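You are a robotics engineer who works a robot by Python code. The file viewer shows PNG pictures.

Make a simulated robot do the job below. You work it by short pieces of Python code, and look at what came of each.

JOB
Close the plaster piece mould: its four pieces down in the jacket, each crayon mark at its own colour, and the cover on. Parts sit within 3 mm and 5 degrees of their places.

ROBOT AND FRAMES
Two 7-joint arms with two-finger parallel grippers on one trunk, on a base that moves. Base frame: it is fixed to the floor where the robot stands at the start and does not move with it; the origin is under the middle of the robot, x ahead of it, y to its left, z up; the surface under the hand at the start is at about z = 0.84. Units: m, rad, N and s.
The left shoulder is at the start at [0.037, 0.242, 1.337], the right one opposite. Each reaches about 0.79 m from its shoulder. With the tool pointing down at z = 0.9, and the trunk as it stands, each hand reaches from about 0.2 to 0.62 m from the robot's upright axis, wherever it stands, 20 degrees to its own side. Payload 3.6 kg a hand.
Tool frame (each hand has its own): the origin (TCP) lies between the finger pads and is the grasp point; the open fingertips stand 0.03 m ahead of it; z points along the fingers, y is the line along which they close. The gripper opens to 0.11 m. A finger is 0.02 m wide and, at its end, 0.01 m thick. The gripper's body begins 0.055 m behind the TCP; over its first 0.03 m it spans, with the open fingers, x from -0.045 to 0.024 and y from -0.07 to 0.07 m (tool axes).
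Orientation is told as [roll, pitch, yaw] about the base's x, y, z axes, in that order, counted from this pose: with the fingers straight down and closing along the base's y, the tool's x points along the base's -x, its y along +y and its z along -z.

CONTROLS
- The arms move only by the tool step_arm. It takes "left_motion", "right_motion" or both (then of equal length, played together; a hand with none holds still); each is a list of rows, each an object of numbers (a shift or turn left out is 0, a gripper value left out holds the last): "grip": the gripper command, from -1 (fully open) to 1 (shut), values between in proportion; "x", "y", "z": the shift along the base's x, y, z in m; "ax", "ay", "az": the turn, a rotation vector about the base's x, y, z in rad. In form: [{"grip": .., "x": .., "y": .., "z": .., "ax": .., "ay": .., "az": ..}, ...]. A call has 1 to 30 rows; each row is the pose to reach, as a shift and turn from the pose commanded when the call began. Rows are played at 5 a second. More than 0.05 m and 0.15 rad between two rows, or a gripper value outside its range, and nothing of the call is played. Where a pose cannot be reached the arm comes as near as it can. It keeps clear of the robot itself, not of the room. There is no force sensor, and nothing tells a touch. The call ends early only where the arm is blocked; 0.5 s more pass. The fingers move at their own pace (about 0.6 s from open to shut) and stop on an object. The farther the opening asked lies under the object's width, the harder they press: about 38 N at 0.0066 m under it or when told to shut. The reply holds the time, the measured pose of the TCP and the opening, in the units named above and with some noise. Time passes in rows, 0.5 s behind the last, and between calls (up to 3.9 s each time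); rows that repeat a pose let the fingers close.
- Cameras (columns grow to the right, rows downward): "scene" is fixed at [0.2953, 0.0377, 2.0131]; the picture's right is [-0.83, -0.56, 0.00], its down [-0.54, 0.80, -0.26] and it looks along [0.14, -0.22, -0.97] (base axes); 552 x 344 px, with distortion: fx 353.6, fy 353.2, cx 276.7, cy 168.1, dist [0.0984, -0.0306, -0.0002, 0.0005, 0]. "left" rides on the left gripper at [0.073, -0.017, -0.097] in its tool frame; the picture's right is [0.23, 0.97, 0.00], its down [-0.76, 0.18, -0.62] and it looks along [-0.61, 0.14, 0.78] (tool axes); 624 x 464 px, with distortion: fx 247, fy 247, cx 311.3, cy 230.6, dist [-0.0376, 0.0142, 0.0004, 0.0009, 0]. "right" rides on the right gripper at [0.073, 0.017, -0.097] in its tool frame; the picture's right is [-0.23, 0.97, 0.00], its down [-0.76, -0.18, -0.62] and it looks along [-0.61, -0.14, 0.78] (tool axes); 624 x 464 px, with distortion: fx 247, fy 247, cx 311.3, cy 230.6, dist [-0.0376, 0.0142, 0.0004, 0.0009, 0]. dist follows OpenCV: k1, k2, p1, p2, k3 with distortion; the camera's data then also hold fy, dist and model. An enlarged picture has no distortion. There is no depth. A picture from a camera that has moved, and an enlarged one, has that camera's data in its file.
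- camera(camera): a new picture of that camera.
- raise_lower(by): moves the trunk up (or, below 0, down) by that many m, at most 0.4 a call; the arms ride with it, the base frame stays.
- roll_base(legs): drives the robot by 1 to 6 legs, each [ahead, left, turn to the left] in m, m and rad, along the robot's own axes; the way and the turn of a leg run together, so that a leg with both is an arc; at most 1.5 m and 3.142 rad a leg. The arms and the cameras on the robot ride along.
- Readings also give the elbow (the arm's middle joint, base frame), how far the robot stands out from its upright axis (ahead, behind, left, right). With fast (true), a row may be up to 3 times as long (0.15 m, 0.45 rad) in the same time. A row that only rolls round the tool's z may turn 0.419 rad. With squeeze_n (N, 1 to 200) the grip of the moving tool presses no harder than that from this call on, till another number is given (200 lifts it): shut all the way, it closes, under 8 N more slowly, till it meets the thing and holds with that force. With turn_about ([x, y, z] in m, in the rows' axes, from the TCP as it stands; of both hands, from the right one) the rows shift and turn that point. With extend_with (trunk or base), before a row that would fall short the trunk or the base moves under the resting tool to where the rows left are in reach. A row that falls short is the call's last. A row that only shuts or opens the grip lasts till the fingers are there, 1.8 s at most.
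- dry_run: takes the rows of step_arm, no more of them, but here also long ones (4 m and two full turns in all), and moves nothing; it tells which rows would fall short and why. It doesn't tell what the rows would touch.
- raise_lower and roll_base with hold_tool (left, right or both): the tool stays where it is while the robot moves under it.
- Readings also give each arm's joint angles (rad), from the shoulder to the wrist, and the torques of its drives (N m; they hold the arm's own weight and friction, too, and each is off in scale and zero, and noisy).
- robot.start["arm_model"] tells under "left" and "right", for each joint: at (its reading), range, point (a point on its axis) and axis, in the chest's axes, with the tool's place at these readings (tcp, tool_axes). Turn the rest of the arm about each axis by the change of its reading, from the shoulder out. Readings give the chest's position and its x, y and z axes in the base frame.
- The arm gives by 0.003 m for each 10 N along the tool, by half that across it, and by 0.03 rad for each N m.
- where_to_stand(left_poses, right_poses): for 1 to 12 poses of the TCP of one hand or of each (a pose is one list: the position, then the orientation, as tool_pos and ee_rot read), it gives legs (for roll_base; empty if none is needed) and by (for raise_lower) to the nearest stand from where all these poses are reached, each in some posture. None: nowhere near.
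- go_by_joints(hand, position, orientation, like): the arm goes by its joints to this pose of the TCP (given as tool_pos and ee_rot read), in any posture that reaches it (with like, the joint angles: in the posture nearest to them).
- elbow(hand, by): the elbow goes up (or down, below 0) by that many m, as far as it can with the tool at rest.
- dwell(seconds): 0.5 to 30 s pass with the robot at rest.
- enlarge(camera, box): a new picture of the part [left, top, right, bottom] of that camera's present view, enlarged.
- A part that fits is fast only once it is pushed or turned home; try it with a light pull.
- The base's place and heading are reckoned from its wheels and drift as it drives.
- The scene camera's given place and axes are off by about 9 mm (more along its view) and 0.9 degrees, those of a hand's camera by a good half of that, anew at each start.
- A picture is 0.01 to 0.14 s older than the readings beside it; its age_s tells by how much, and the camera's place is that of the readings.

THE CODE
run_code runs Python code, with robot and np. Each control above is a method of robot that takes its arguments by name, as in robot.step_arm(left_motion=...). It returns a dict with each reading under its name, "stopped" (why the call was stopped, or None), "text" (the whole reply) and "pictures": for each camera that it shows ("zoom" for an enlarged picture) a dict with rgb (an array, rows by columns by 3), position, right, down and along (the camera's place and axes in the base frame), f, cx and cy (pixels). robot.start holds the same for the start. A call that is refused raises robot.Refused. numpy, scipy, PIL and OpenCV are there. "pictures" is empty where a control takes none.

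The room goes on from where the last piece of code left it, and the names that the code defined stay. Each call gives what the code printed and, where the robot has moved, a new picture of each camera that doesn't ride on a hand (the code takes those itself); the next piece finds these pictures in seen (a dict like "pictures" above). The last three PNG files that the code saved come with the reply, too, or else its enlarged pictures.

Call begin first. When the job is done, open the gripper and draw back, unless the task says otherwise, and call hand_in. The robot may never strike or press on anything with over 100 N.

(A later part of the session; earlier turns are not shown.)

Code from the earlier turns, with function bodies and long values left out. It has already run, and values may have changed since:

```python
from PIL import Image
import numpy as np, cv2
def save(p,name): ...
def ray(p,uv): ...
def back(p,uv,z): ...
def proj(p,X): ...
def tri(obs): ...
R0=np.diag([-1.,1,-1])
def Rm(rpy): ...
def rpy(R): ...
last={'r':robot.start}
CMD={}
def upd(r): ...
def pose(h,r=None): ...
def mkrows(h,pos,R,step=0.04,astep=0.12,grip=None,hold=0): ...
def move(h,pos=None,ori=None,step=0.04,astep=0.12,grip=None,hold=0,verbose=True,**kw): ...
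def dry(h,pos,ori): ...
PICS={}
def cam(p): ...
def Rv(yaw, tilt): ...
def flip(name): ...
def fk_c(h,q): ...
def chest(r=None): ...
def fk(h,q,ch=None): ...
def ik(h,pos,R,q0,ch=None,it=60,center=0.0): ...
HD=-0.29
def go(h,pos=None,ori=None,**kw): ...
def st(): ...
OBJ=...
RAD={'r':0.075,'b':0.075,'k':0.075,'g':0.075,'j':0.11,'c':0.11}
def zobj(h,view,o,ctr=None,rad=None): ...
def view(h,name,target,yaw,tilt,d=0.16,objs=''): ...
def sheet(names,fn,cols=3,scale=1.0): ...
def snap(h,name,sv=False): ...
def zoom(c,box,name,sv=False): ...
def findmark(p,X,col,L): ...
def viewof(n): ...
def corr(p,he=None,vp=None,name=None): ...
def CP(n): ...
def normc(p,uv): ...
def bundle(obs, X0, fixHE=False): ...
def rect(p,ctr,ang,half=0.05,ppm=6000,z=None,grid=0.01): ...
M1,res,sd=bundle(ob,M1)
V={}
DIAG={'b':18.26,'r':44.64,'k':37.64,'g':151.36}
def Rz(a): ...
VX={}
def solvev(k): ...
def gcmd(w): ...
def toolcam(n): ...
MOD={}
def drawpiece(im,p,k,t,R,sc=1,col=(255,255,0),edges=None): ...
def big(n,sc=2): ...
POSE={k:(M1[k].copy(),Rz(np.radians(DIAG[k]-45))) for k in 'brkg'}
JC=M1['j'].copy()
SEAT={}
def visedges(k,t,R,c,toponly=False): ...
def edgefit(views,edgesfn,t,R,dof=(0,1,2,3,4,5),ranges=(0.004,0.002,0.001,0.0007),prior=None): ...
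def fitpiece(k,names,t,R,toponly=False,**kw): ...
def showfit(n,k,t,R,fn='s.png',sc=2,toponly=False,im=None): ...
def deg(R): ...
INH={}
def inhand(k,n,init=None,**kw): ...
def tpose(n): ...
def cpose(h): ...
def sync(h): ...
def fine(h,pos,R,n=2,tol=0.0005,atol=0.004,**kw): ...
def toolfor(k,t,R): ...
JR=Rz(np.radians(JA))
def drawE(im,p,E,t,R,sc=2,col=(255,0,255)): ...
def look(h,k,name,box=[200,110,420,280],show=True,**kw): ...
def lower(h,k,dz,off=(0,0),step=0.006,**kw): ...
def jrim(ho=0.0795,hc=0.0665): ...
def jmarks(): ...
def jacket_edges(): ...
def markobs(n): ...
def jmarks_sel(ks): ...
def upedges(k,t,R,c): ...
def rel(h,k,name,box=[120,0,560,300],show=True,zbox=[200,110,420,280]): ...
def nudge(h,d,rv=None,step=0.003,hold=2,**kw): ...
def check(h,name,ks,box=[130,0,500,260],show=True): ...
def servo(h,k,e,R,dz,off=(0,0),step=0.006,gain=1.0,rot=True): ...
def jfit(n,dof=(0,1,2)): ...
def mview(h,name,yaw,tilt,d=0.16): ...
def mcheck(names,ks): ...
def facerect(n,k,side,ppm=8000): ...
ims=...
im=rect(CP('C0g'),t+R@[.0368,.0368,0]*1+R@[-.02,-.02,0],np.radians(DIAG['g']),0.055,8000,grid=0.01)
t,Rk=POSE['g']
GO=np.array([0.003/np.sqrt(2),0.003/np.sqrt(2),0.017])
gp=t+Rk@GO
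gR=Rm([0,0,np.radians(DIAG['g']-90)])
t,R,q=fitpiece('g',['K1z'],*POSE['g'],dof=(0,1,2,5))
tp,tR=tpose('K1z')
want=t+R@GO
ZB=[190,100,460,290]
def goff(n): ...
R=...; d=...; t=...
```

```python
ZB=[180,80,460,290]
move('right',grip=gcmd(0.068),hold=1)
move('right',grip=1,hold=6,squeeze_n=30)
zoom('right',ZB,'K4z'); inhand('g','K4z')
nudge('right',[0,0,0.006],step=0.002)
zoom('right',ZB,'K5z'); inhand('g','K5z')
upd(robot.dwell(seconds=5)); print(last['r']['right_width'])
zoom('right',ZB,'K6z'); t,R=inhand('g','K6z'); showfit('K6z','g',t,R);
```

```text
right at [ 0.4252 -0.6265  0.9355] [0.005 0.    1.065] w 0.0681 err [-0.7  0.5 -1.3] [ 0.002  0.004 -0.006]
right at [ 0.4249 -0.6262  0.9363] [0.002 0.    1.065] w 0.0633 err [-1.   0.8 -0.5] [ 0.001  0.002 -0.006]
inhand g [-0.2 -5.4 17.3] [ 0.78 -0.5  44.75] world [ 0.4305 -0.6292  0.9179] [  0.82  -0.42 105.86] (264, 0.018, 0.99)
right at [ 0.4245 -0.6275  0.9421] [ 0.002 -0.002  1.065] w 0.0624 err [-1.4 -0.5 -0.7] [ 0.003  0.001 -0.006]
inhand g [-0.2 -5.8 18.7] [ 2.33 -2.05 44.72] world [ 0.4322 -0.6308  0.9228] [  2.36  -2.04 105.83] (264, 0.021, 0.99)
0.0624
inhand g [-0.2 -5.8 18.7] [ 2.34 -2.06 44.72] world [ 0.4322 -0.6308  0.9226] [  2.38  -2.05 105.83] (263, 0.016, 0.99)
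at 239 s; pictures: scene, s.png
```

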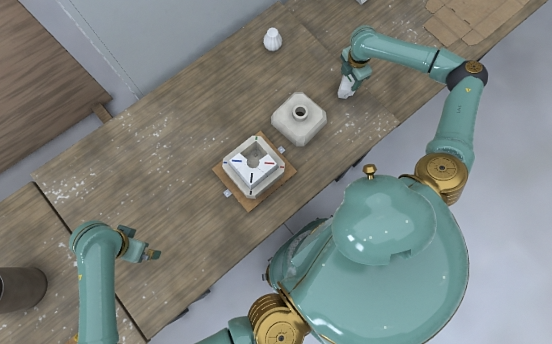

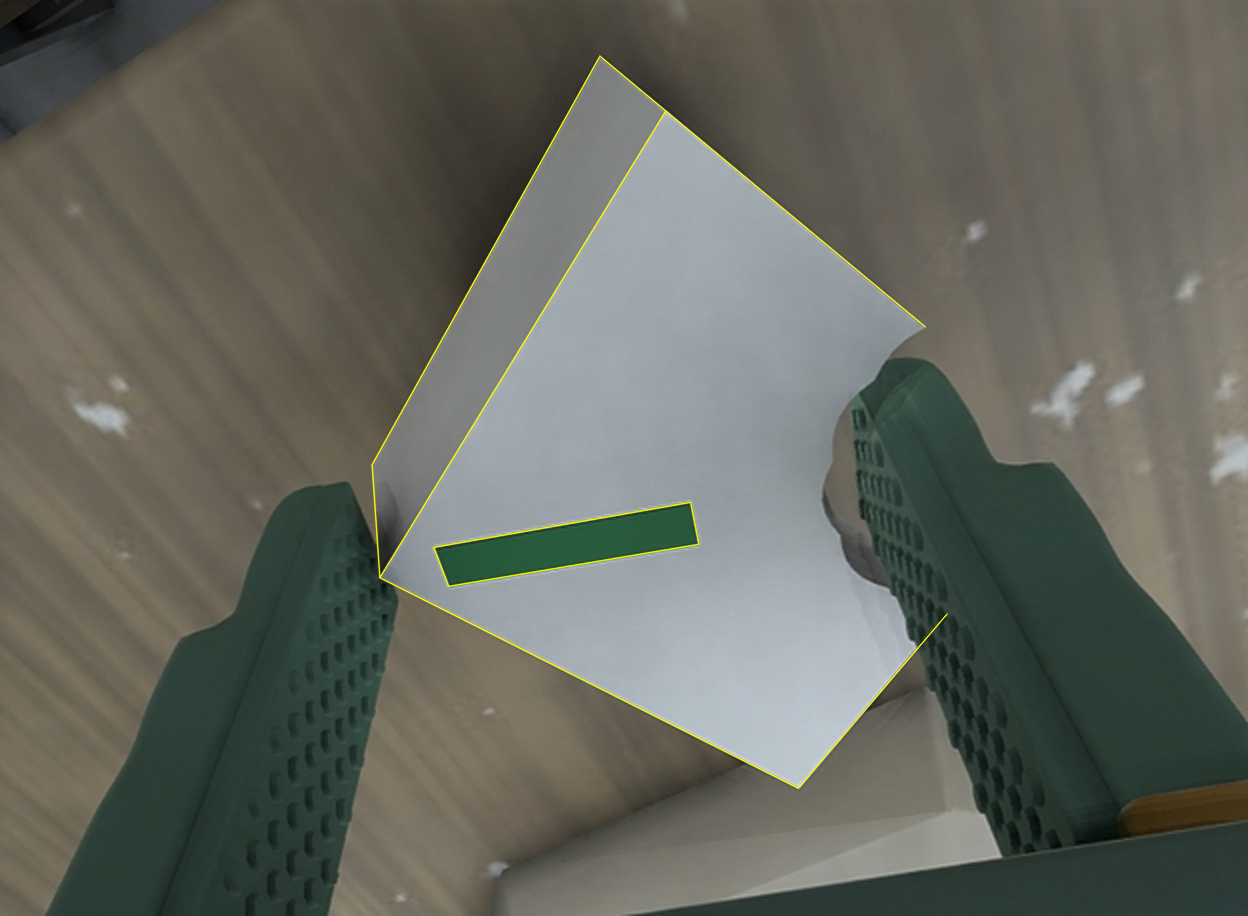

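```python
rows=[]
for i in range(24):
    a=2*np.pi*(i+1)/12
    rows.append(dict(x=0.008*np.sin(a),y=0.008*(1-np.cos(a))*0.5,z=0.003*(1-np.cos(a)),az=0.08*np.sin(a)))
upd(robot.step_arm(right_motion=rows)); print(last['r']['right_width'])
zoom('right',ZB,'K7z'); t,R=inhand('g','K7z'); showfit('K7z','g',t,R);
```

```text
0.0623
inhand g [-0.2 -5.8 18.7] [ 2.38 -2.07 44.72] world [ 0.4313 -0.63    0.9229] [  2.43  -2.3  105.87] (264, 0.019, 0.99)
at 245 s; pictures: scene, s.png
```

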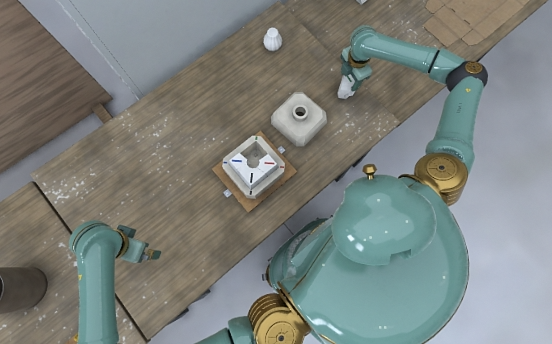

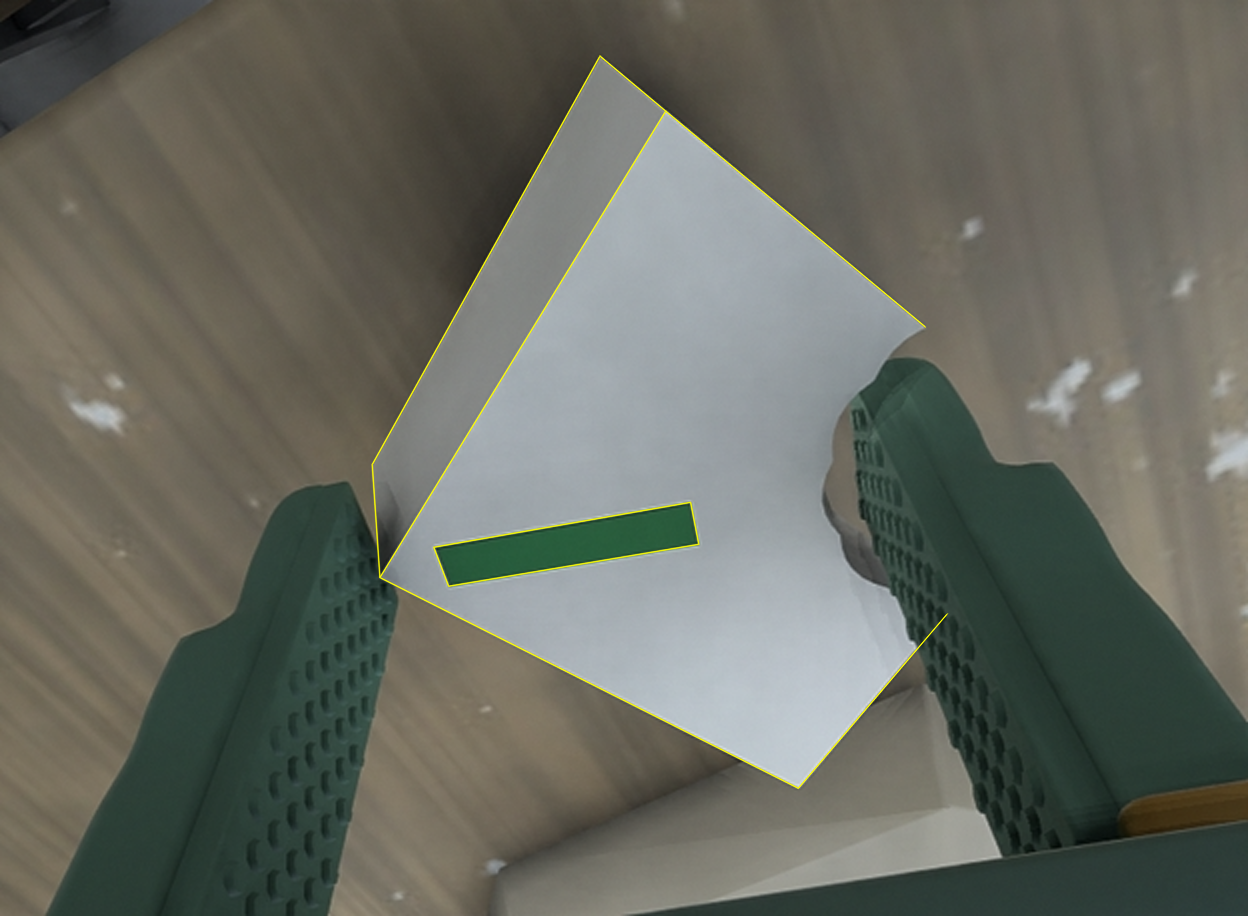

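```python
sync('right')
nudge('right',[0,0,0.03],step=0.005)
zoom('right',ZB,'K8z'); t,R=inhand('g','K8z')
sp,sR=toolfor('g',*SEAT['g']); print(sp,rpy(sR))
lp,lR=toolfor('g',np.array([t[0],t[1],1.0]),Rz(np.radians(DIAG['g']-45)))
go('right',lp,lR,step=0.008,hold=1)
zoom('right',ZB,'K9z'); t,R=inhand('g','K9z'); showfit('K9z','g',t,R);
```

```text
right at [ 0.4259 -0.6292  0.9718] [ 0.    -0.004  1.066] w 0.0623 err [-0.3 -1.7  0.2] [-0.    -0.004 -0.001]
inhand g [-0.3 -5.8 18.8] [ 2.35 -2.09 44.71] world [ 0.4307 -0.6313  0.9534] [  2.34  -2.2  105.88] (264, 0.025, 0.99)
[ 0.5488 -0.2269  0.971 ] [-0.0548 -0.003   0.5164]
right at [ 0.4227 -0.6296  1.0192] [-0.056 -0.004  1.073] w 0.0623 err [-1.9 -1.3  0.8] [ 0.    -0.002 -0.002]
inhand g [-0.3 -5.8 18.8] [ 2.38 -2.1  44.73] world [ 0.4295 -0.6322  1.0015] [  0.09  -0.02 106.3 ] (263, 0.021, 0.99)
at 248 s; pictures: scene, s.png
```

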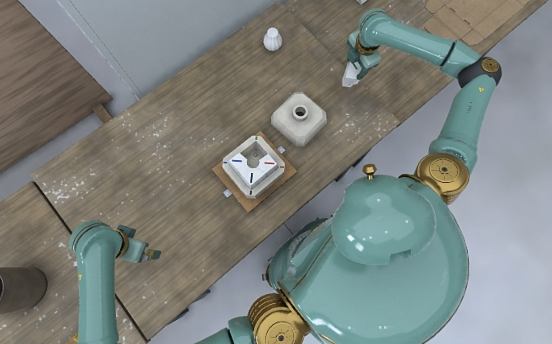

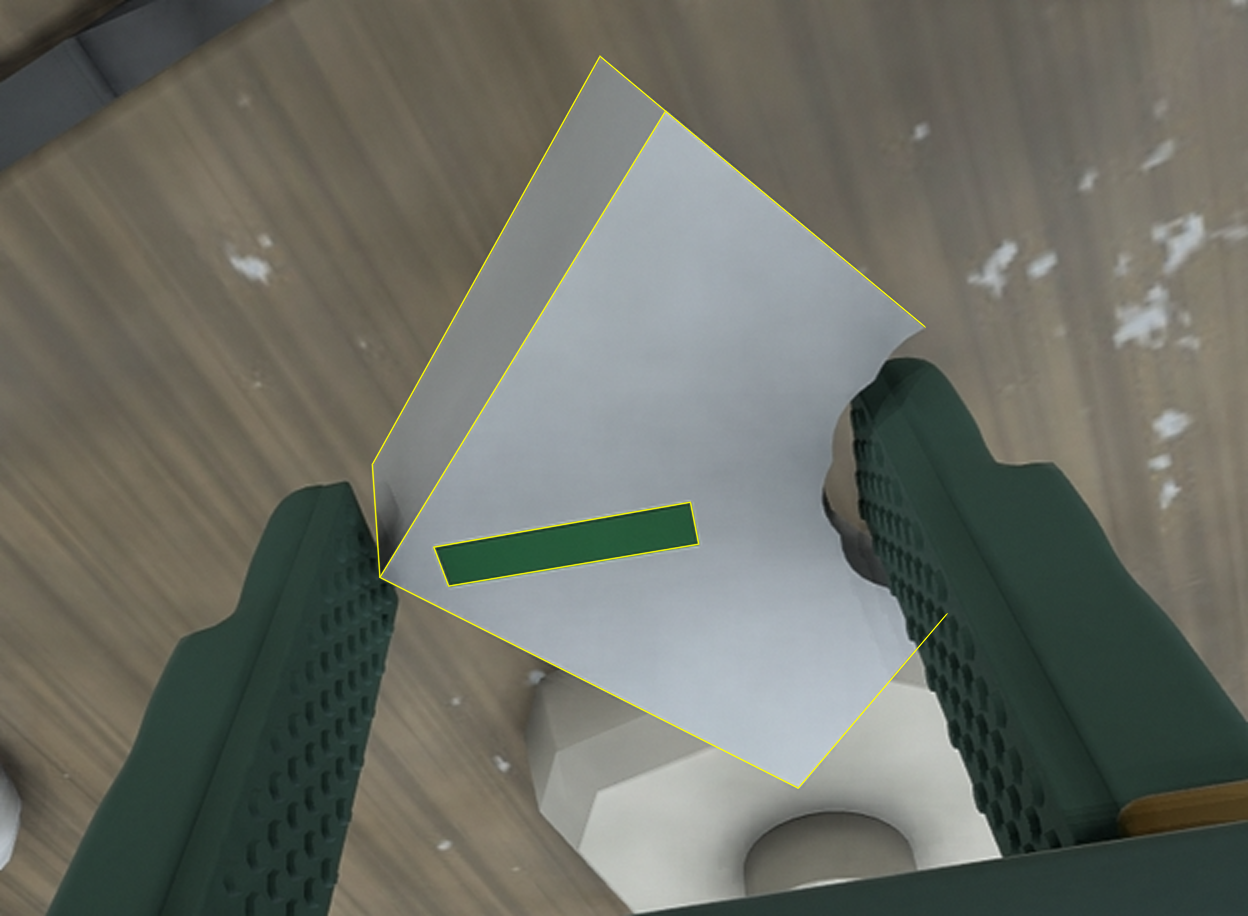

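```python
def rel(h,k,name,box=[120,0,560,300],show=True,zbox=[200,110,420,280]):
    zoom(h,zbox,name+'z'); zoom(h,box,name+'w')
    tp,tR=tpose(name+'z'); a,A=INH[k]
    t,R,q=edgefit([CP(name+'z')],lambda t,R,c:upedges(k,t,R,c),tp+tR@a,tR@A,ranges=(0.0012,0.0008,0.0007))
    INH[k]=(tR.T@(t-tp),tR.T@R)
    dj,ks=jfit(name+'w'); St,SR=SEAT[k]; e=t-dj-St
    print('inhand',np.round(INH[k][0]*1000,1),deg(R0@INH[k][1]),q,'jacket',np.round(dj*1000,1),ks)
    print(' seat err (piece axes, mm)',np.round(SR.T@e*1000,2),'bottom',np.round(SR.T@(e+R@[0,0,-.078]-[0,0,-.078])*1000,2),'deg',deg(SR.T@R),last['r'][h+'_joint torques'])
    if show:
        im=big(name+'w'); drawE(im,CP(name+'w'),upedges(k,t,R,CP(name+'w')['position']),t,R,col=(255,255,0)); drawE(im,CP(name+'w'),jacket_edges(),JC+dj,JR); Image.fromarray(im).save('s.png')
    return e,R
sp,sR=toolfor('g',*SEAT['g'])
go('right',[CMD['right'][0][0],CMD['right'][0][1],sp[2]+0.10],step=0.01)
r=go('right',sp+[0,0,0.10],sR,step=0.015,hold=2); st()
BXR=dict(box=[110,0,600,300],zbox=ZB)
if r: e,R=rel('right','g','K10',**BXR)
```

```text
right at [ 0.4232 -0.6274  1.0729] [-0.056 -0.004  1.073] w 0.0623 err [-1.4  0.9  1.8] [ 0.    -0.002 -0.002]
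right at [ 0.5475 -0.2258  1.0727] [-0.06  -0.003  0.521] w 0.0623 err [-1.2  1.1  1.6] [-0.004 -0.002  0.005]
left [0.6195, 0.2002, 1.0995] [0.004, -0.001, -1.294] 0.1101 [2.016, 1.337, -1.819, 1.887, 2.323, -1.986, 0.192] elbow [0.4029, 0.395, 1.2689]
right [0.5475, -0.2258, 1.0727] [-0.06, -0.003, 0.521] 0.0623 [1.772, 0.216, -1.639, 1.567, 2.222, -1.888, 1.143] elbow [0.3724, -0.4521, 1.2696]
chest [0.1393, -0.0899, 1.2442] [0.9536, -0.2836, -0.1011] t 256.7
inhand [-0.2 -5.8 18.8] [ 2.45 -2.21 44.69] (264, 0.037, 0.99) jacket [ 0.8 -0.9  1.2] ([], (566, 0.099, 0.79))
 seat err (piece axes, mm) [  0.66   1.88 100.12] bottom [  0.49   1.74 100.12] deg [-0.11  0.12  0.25] [20.72, -0.36, 10.17, -0.39, -0.08, -0.09, 0.0]
at 257 s; pictures: scene, s.png
```

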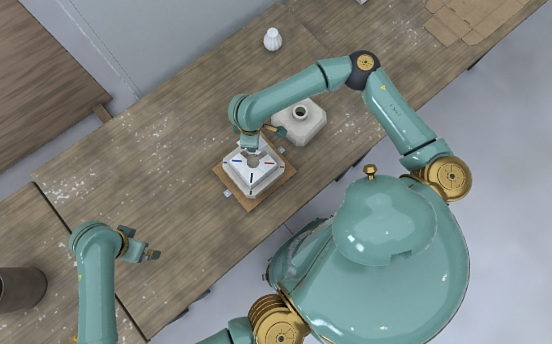

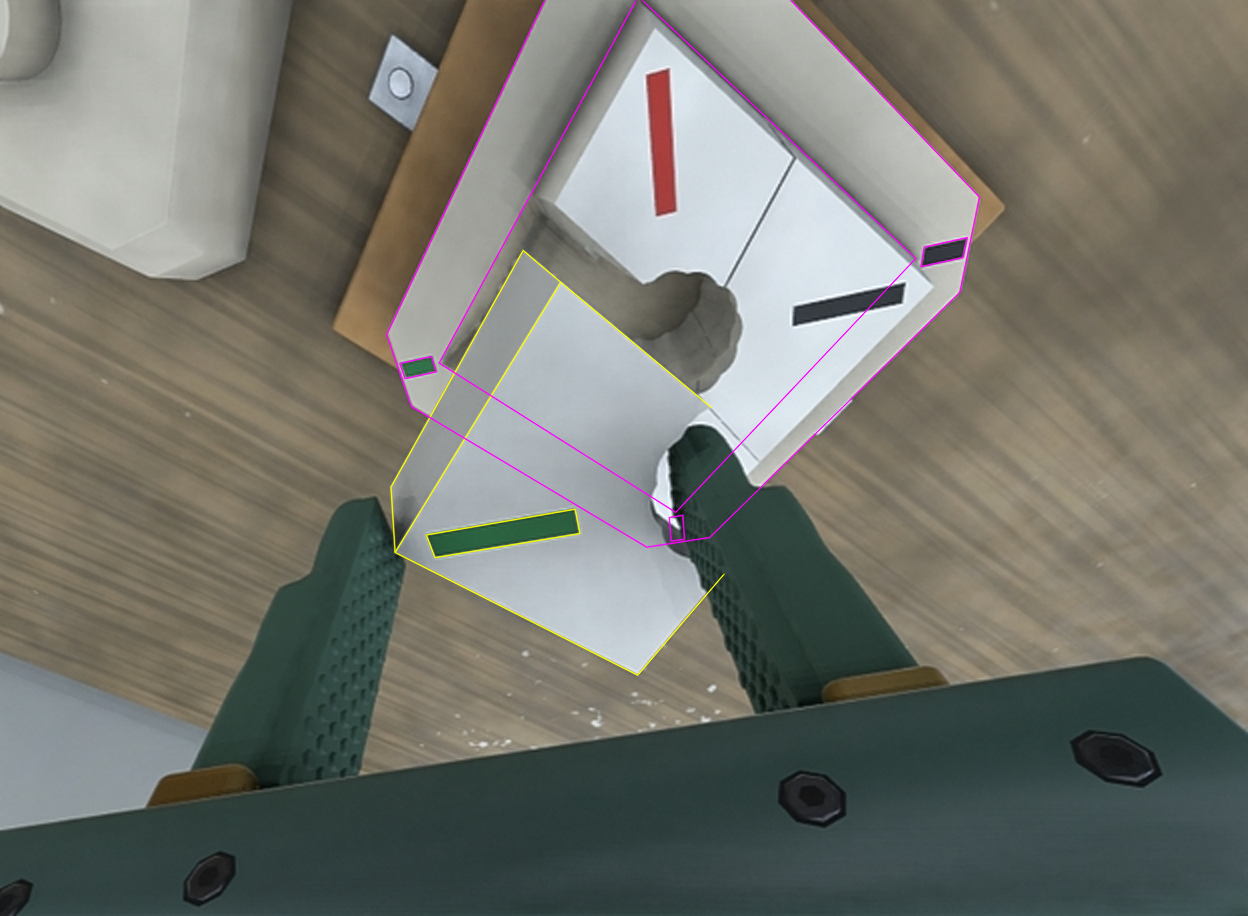

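```python
servo('right','g',e,R,0.05,(0,0),step=0.008,gain=0.7,rot=False); e,R=rel('right','g','K11',show=False,**BXR)
if np.linalg.norm(e[:2])<0.003:
    servo('right','g',e,R,0.022,(0,0),step=0.006,gain=0.7); e,R=rel('right','g','K12',show=False,**BXR)
if np.linalg.norm(e[:2])<0.002:
    servo('right','g',e,R,0.010,(0,0),step=0.004,gain=0.7,rot=False); e,R=rel('right','g','K13',**BXR)
```

```text
right at [ 0.5484 -0.2275  1.0207] [-0.06  -0.003  0.521] w 0.0623 err [-1.5  0.2 -0.3] [-0.004 -0.002  0.005]
inhand [-0.2 -5.8 18.8] [ 2.51 -2.21 44.72] (264, 0.021, 0.99) jacket [-0.3  1.3 -0.3] ([], (533, 0.076, 0.86))
 seat err (piece axes, mm) [-1.24  0.91 49.6 ] bottom [-1.27  0.94 49.6 ] deg [0.02 0.02 0.29] [21.04, -1.08, 10.34, 0.6, -0.05, -0.08, 0.04]
right at [ 0.5487 -0.2266  0.9938] [-0.062 -0.001  0.51 ] w 0.0623 err [-2.1  0.4  0.4] [-0.007 -0.001 -0.001]
inhand [-0.2 -5.8 18.8] [ 2.53 -2.24 44.72] (258, 0.017, 0.98) jacket [ 1.5 -0.1  1.8] ([], (515, 0.1, 0.72))
 seat err (piece axes, mm) [-0.25  0.19 22.68] bottom [-0.47  0.27 22.68] deg [ 0.06  0.16 -0.26] [21.24, -0.6, 10.33, 1.15, -0.05, -0.08, -0.05]
right at [ 0.5499 -0.2277  0.9819] [-0.062 -0.001  0.51 ] w 0.0623 err [-1.  -0.9  1.2] [-0.007 -0.001 -0.001]
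inhand [-0.2 -5.8 18.8] [ 2.52 -2.16 44.71] (264, 0.017, 0.99) jacket [-0.1 -0.2  0.4] (['jg'], (486, 0.072, 0.86))
 seat err (piece axes, mm) [-0.07 -0.66  9.73] bottom [-0.43 -0.65  9.73] deg [ 0.01  0.27 -0.19] [20.07, -0.97, 10.48, 1.17, -0.09, -0.05, -0.2]
at 261 s; pictures: scene, s.png
```

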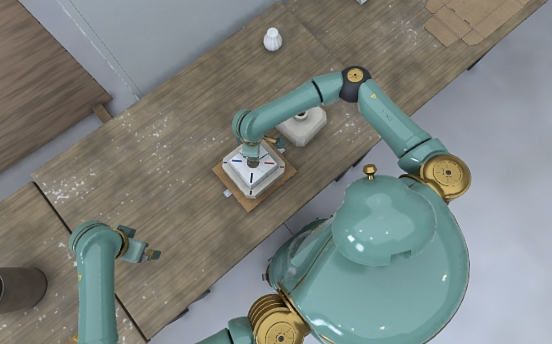

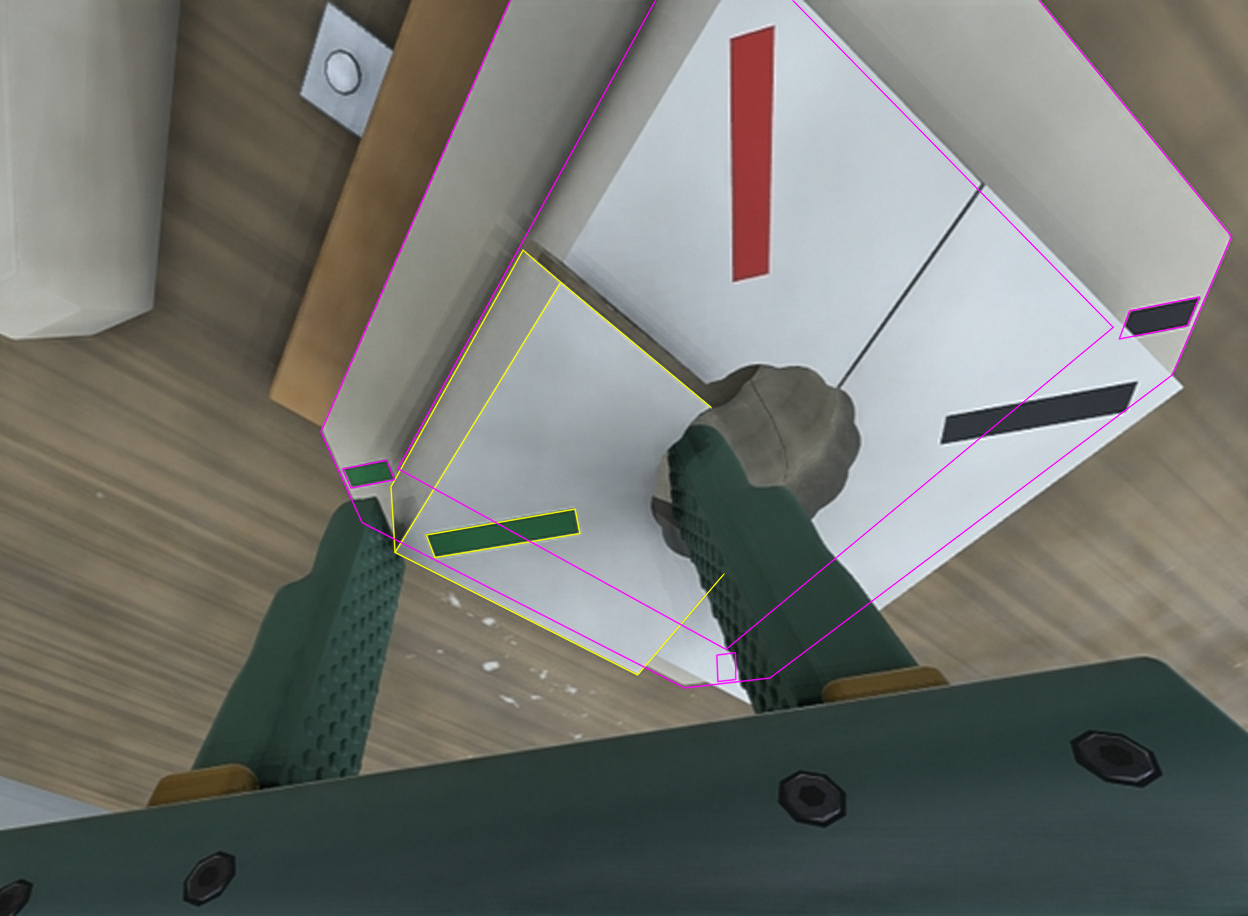

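```python
servo('right','g',e,R,0.004,(0,0),step=0.002,gain=0.7,rot=False); e,R=rel('right','g','K14',show=False,**BXR)
servo('right','g',e,R,0.0,(0,0),step=0.0015,gain=0.4,rot=False); e,R=rel('right','g','K15',**BXR)
```

```text
right at [ 0.5481 -0.2281  0.9749] [-0.059  0.     0.513] w 0.0623 err [-2.4 -1.4 -0. ] [-0.005  0.001  0.002]
inhand [-0.3 -6.  18.7] [ 0.88 -2.19 44.37] (264, 0.052, 0.94) jacket [ 1.1  0.7 -0. ] ([], (519, 0.08, 0.71))
 seat err (piece axes, mm) [-0.38  0.78  3.76] bottom [-0.67 -1.4   3.79] deg [-1.6   0.19 -0.61] [20.31, -0.88, 10.17, 1.23, -0.11, -0.12, -0.05]
right at [ 0.5493 -0.2258  0.9732] [-0.063  0.001  0.512] w 0.0623 err [-1.6  0.8  2. ] [-0.009  0.     0.001]
inhand [-0.1 -5.9 18.5] [ 2.75 -1.4  44.69] (262, 0.034, 0.98) jacket [ 0.8 -0.   0.6] ([], (519, 0.154, 0.69))
 seat err (piece axes, mm) [0.3  0.   1.42] bottom [-1.01  0.38  1.43] deg [ 0.27  0.97 -0.36] [20.29, -1.33, 10.33, 0.74, -0.08, -0.11, -0.04]
at 264 s; pictures: scene, s.png
```

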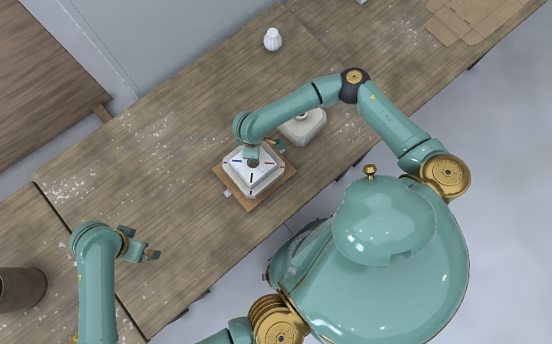

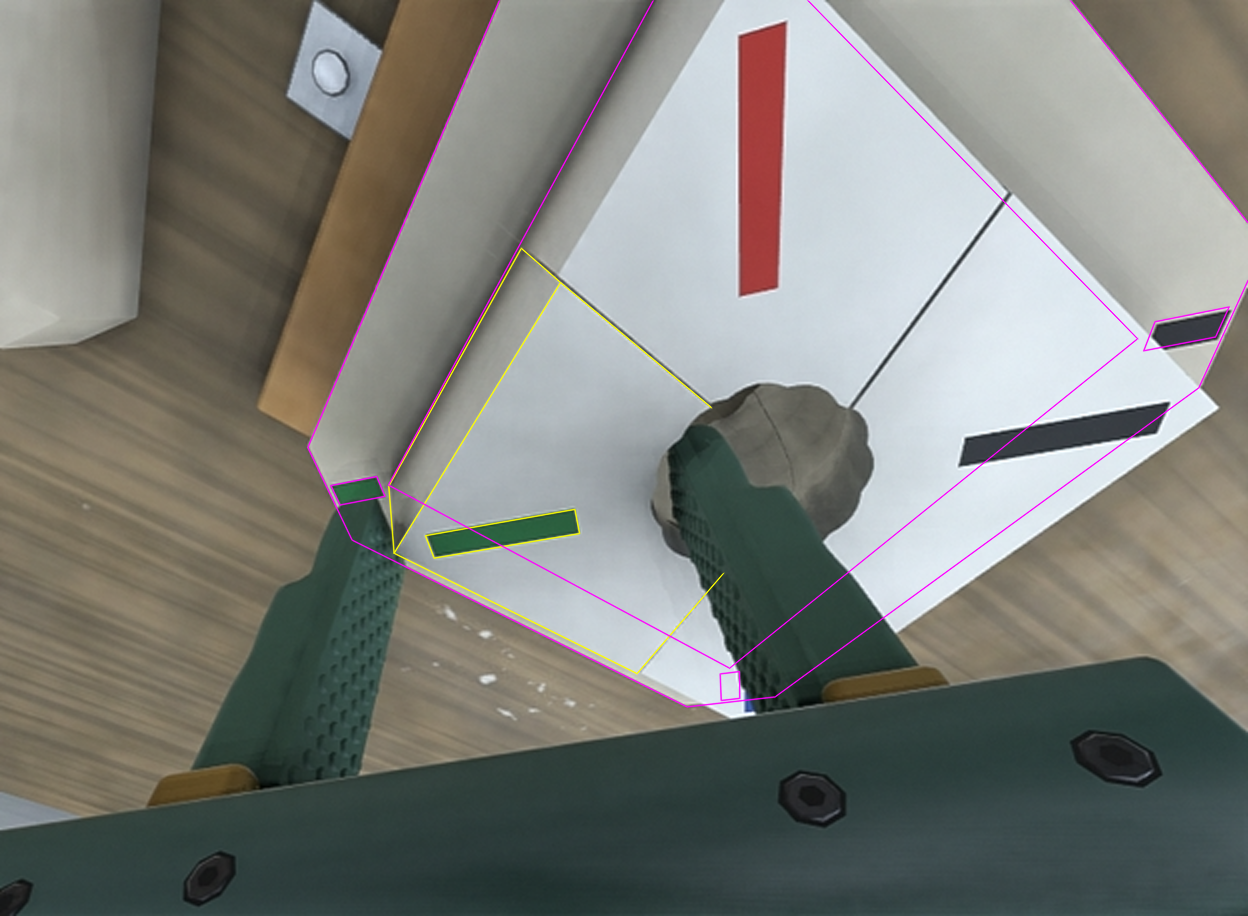

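```python
nudge('right',[0,0,-0.001],step=0.001); print(last['r']['right_joint torques'])
move('right',grip=gcmd(0.073),hold=4)
e,R=rel('right','g','K16',**BXR)
nudge('right',[0,0,0.025],step=0.005); nudge('right',[0,0,0.06],step=0.03)
DONE=list('bkrg')
ns=[mview('right','K17',HD+0.5,0.2),mview('right','K18',HD+1.7,0.25),mview('right','K19',HD+2.9,0.15)]
ns=[n for n in ns if n]; mcheck(ns,'bkrg'); sheet(ns,'s2.png',3)
```

```text
right at [ 0.5495 -0.2259  0.9729] [-0.059 -0.002  0.513] w 0.062 err [-1.4  0.7  2.7] [-0.004 -0.     0.002]
[19.46, -1.44, 9.25, 0.7, -0.14, 0.03, -0.05]
right at [ 0.5492 -0.2272  0.9704] [-0.059 -0.002  0.513] w 0.073 err [-1.7 -0.6  0.2] [-0.004 -0.     0.002]
inhand [ 0.6 -5.8 16.5] [ 2.95 -1.63 44.76] (264, 0.051, 0.98) jacket [ 1.9  0.2 -0.2] ([], (535, 0.088, 0.79))
 seat err (piece axes, mm) [0.13 0.69 1.52] bottom [-0.83  1.47  1.53] deg [ 0.57  0.7  -0.2 ] [18.93, -0.93, 9.43, 0.9, -0.13, -0.04, -0.03]
right at [ 0.5493 -0.2277  0.996 ] [-0.059 -0.002  0.513] w 0.073 err [-1.6 -1.1  0.8] [-0.004 -0.     0.002]
right at [ 0.5485 -0.2266  1.0561] [-0.057  0.     0.512] w 0.073 err [-2.4  0.   0.9] [-0.003  0.002  0.001]
K17j ['jk'] [-0.   0.2  0.5] (392, 0.101, 0.86)
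K18j ['jg'] [-0.4 -0.   1.4] (375, 0.078, 0.77)
K19j ['jb'] [-0.1 -0.4  0.5] (404, 0.068, 1.0)
b err [0.31 0.05 0.77] [-0.46 -0.87  0.61] (441, 0.149, 0.83)
k err [-0.15  0.07  0.65] [-0.54 -0.26  0.02] (537, 0.073, 0.88)
r err [ 0.32 -0.26  0.78] [-0.5   1.11 -0.24] (462, 0.075, 0.95)
g err [ 0.32 -0.18  0.5 ] [-0.74 -0.32 -0.09] (537, 0.048, 0.96)
at 275 s; pictures: scene, s.png, s2.png
```

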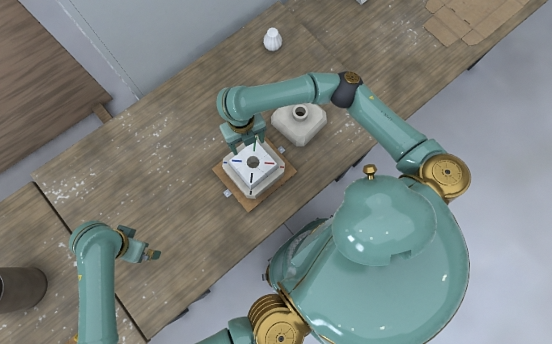

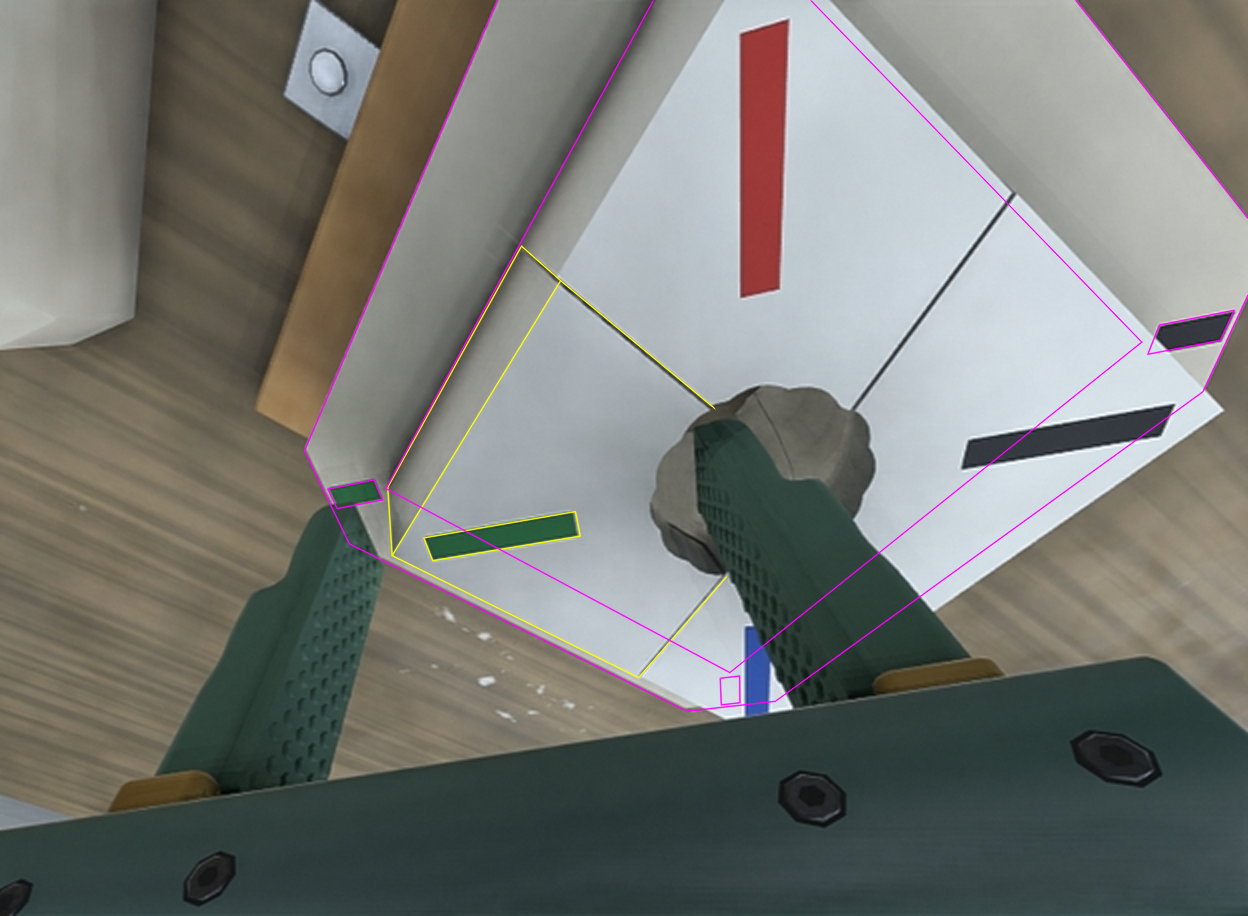

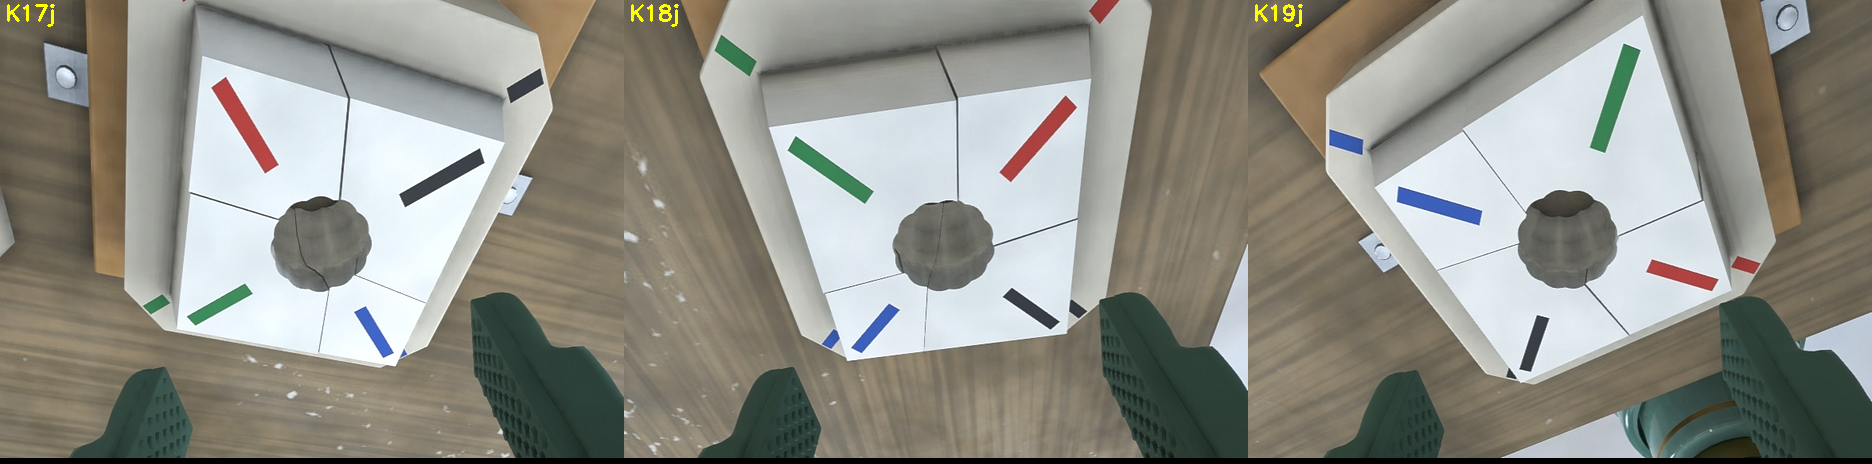

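```python
go('right',[0.52,-0.30,1.09],[0,0,HD+1.8])
RAD['c']=0.125; OBJ['c']=[0.503,-0.43,0.875]
Tc=[0.503,-0.43,0.88]
view('right','M1',Tc,HD+1.8,0.45,0.2,'c')
view('right','M2',Tc,HD+0.8,0.4,0.2,'c')
view('right','M3',Tc,HD-0.2,0.0,0.22,'c')
sheet(['M1c','M2c','M3c'],'s.png',3)
X,res=tri([(CP('C6c'),np.array([316,245])),(CP('C7c'),np.array([318,254])),(CP('C8c'),np.array([320,246]))]); print(X,res)
```

```text
right at [ 0.5181 -0.2991  1.0902] [-0.008  0.002  1.509] w 0.073 err [-1.9  0.9  0.2] [-0.002 -0.008 -0.001]
right at [ 0.494  -0.5168  1.0612] [-0.007 -0.45   1.513] w 0.073 err [-3.7  0.   1.1] [-0.    -0.006 -0.   ]
right at [ 0.4341 -0.4695  1.0642] [-0.004 -0.402  0.511] w 0.073 err [-0.9 -1.5 -0. ] [-0.002 -0.004 -0.001]
right at [ 0.5006 -0.4307  1.1002] [-0.006 -0.004 -0.49 ] w 0.073 err [-2.4 -0.7  0.2] [-0.007 -0.001 -0.   ]
[ 0.5044 -0.4361  0.9071] [array([-0.9,  0.1]), array([-0.2,  0.7]), array([-1.2, -1.1])]
at 284 s; pictures: scene, s.png
```

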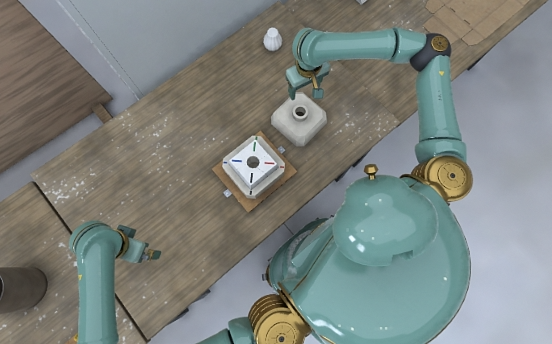

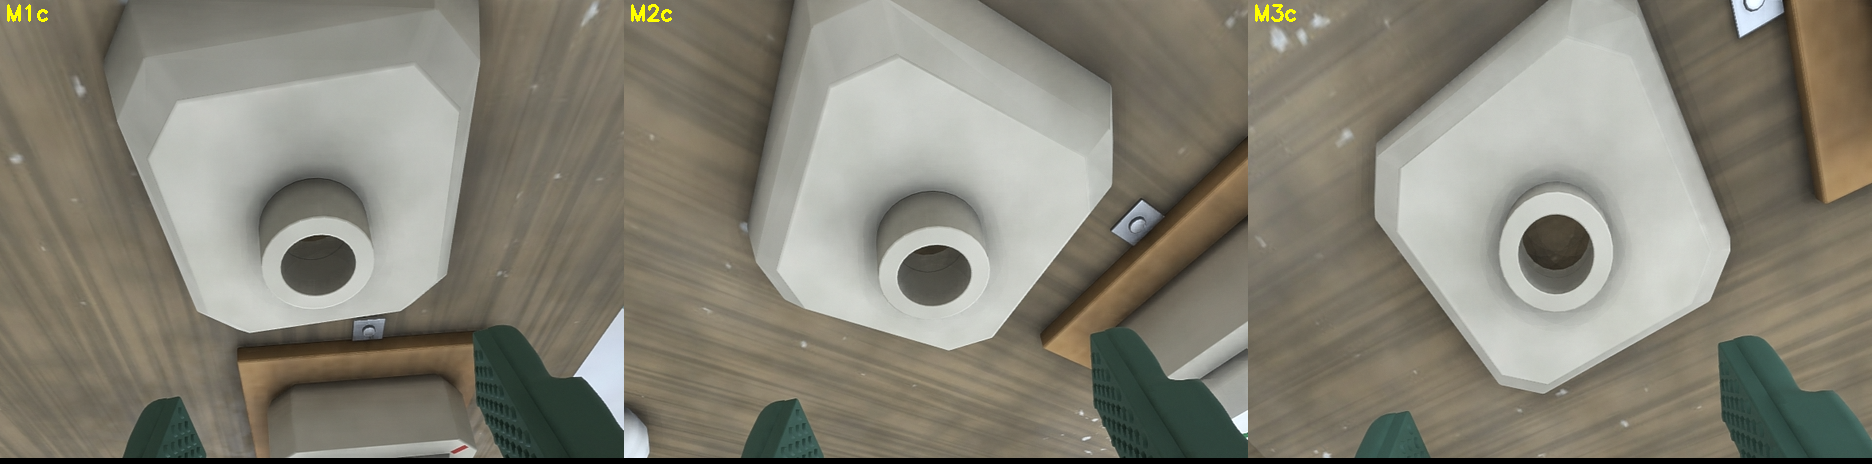

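```python
V['c']={'M1c':dict(a=(177,101),b=(415,65),c=(459,111),d=(446,274),e=(402,309),f=(249,332),g=(198,311),h=(149,160)),
'M2c':dict(b=(206,88),c=(273,56),d=(463,157),a=(153,269),h=(183,307),g=(325,349),f=(368,338)),
'M3c':dict(d=(322,38),e=(383,56),c=(153,165),b=(152,218),a=(263,374),h=(303,384),g=(448,301),f=(467,256))}
M1['c']=X.copy(); DIAG['c']=45; solvev('c')
vx=VX['c']; ctr=np.mean(list(vx.values()),0); print(ctr)
an=[np.degrees(np.arctan2(*(vx[b]-vx[a])[1::-1]))%90 for a,b in['ab','cd','ef','gh']]; print(an)
CA=np.mean([(a+45)%90-45 for a in an]); print(CA)
ims=[rect(CP('M3c'),ctr,np.radians(CA),0.1,3500),rect(CP('M3c'),[ctr[0],ctr[1],X[2]],np.radians(CA),0.05,7000)]
Image.fromarray(np.hstack(ims)).save('s.png')
```

```text
a [ 0.5415 -0.5074  0.883 ] [ 37.2 -71.4 -24.1] 3 5.2
b [ 0.4474 -0.4909  0.885 ] [-57.  -54.9 -22.1] 3 8.2
c [ 0.4316 -0.4699  0.8872] [-72.8 -33.8 -19.9] 3 3.7
d [ 0.4454 -0.3805  0.8874] [-59.   55.6 -19.7] 3 8.2
e [ 0.469  -0.3638  0.8856] [-35.3  72.3 -21.5] 2 2.8
f [ 0.5622 -0.379   0.887 ] [ 57.8  57.1 -20.1] 3 4.1
g [ 0.5827 -0.3997  0.88  ] [ 78.3  36.4 -27.1] 3 2.6
h [ 0.5619 -0.4916  0.8861] [ 57.5 -55.5 -21. ] 3 2.3
[ 0.5052 -0.4354  0.8852]
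[np.float64(80.05699140366812), np.float64(81.20952740441925), np.float64(80.72711126046231), np.float64(77.22491070419696)]
-10.195364806813341
at 284 s; pictures: s.png
```

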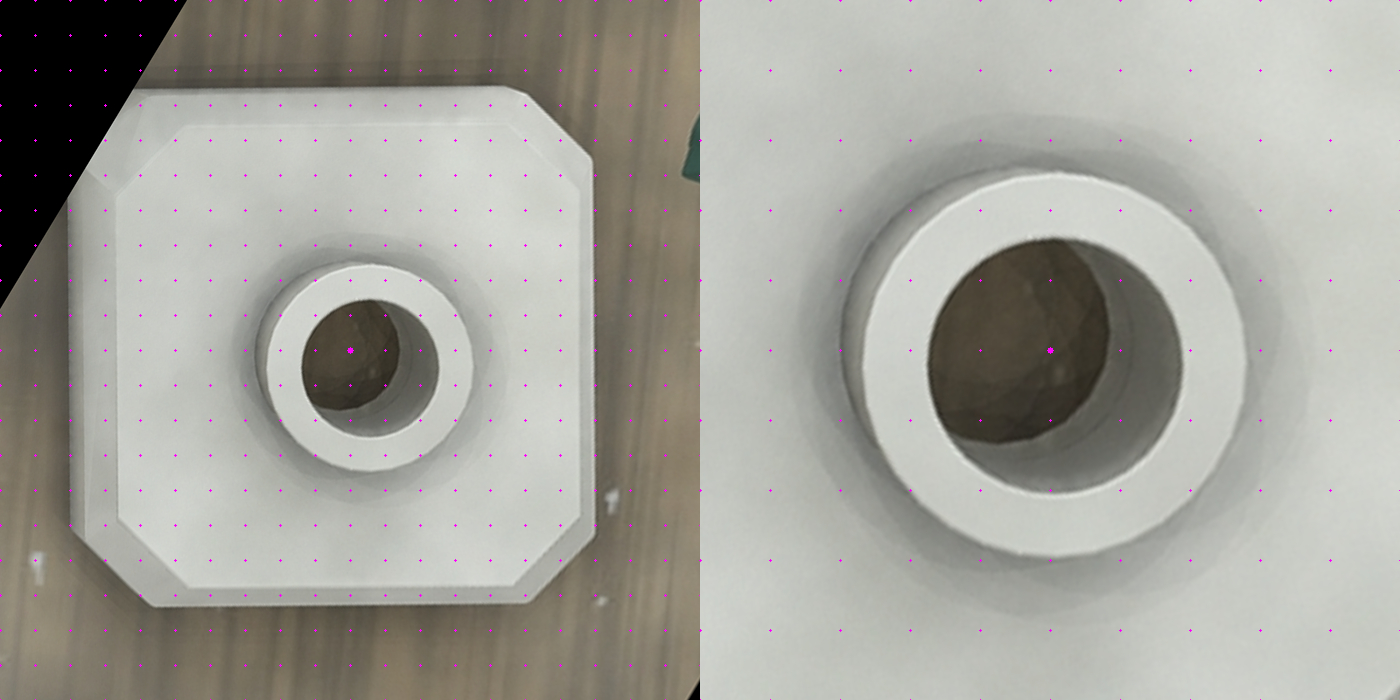

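```python
def circ(r,z,n=24):
    a=np.arange(n+1)*2*np.pi/n; c=np.c_[r*np.cos(a),r*np.sin(a),np.full(n+1,z)]; return [(c[i],c[i+1]) for i in range(n)]
def octa(ho,hc,z): return [(A+[0,0,z],B+[0,0,z]) for A,B in jrim(ho,hc)]
cv_=[CP(n) for n in['M1c','M2c','M3c','C6c','C7c','C8c']]
tk,_,q=edgefit(cv_,lambda t,R,c:circ(.0272,0)+circ(.0181,0),X,np.eye(3),dof=(0,1,2),ranges=(0.003,0.0015,0.001)); print(tk,q)
tp_,Rp_,q=edgefit(cv_,lambda t,R,c:octa(.066,.0465,0),np.array([tk[0],tk[1],0.885]),Rz(np.radians(CA)),dof=(0,1,2,5),ranges=(0.003,0.0015,0.001)); print(tp_,deg(Rp_),q)
KH=tk[2]-tp_[2]; print(KH)
ims=[]
for n in['M1c','M2c','M3c','C0c','D0c','B4c']:
    im=PICS[n]['rgb'].astype(np.uint8).copy(); drawE(im,CP(n),octa(.066,.0465,0)+circ(.0272,KH)+circ(.0181,KH)+octa(.0817,.0615,0.8397-tp_[2]),tp_,Rp_,sc=1); ims.append(im)
Image.fromarray(np.vstack([np.hstack(ims[:3]),np.hstack(ims[3:])])).save('s.png')
```

```text
[ 0.5043 -0.4364  0.9129] (1002, 0.299, 0.6)
[ 0.5043 -0.4363  0.8868] [ 0.    0.   -9.78] (1867, 0.264, 0.57)
0.026065461935304124
at 284 s; pictures: s.png
```

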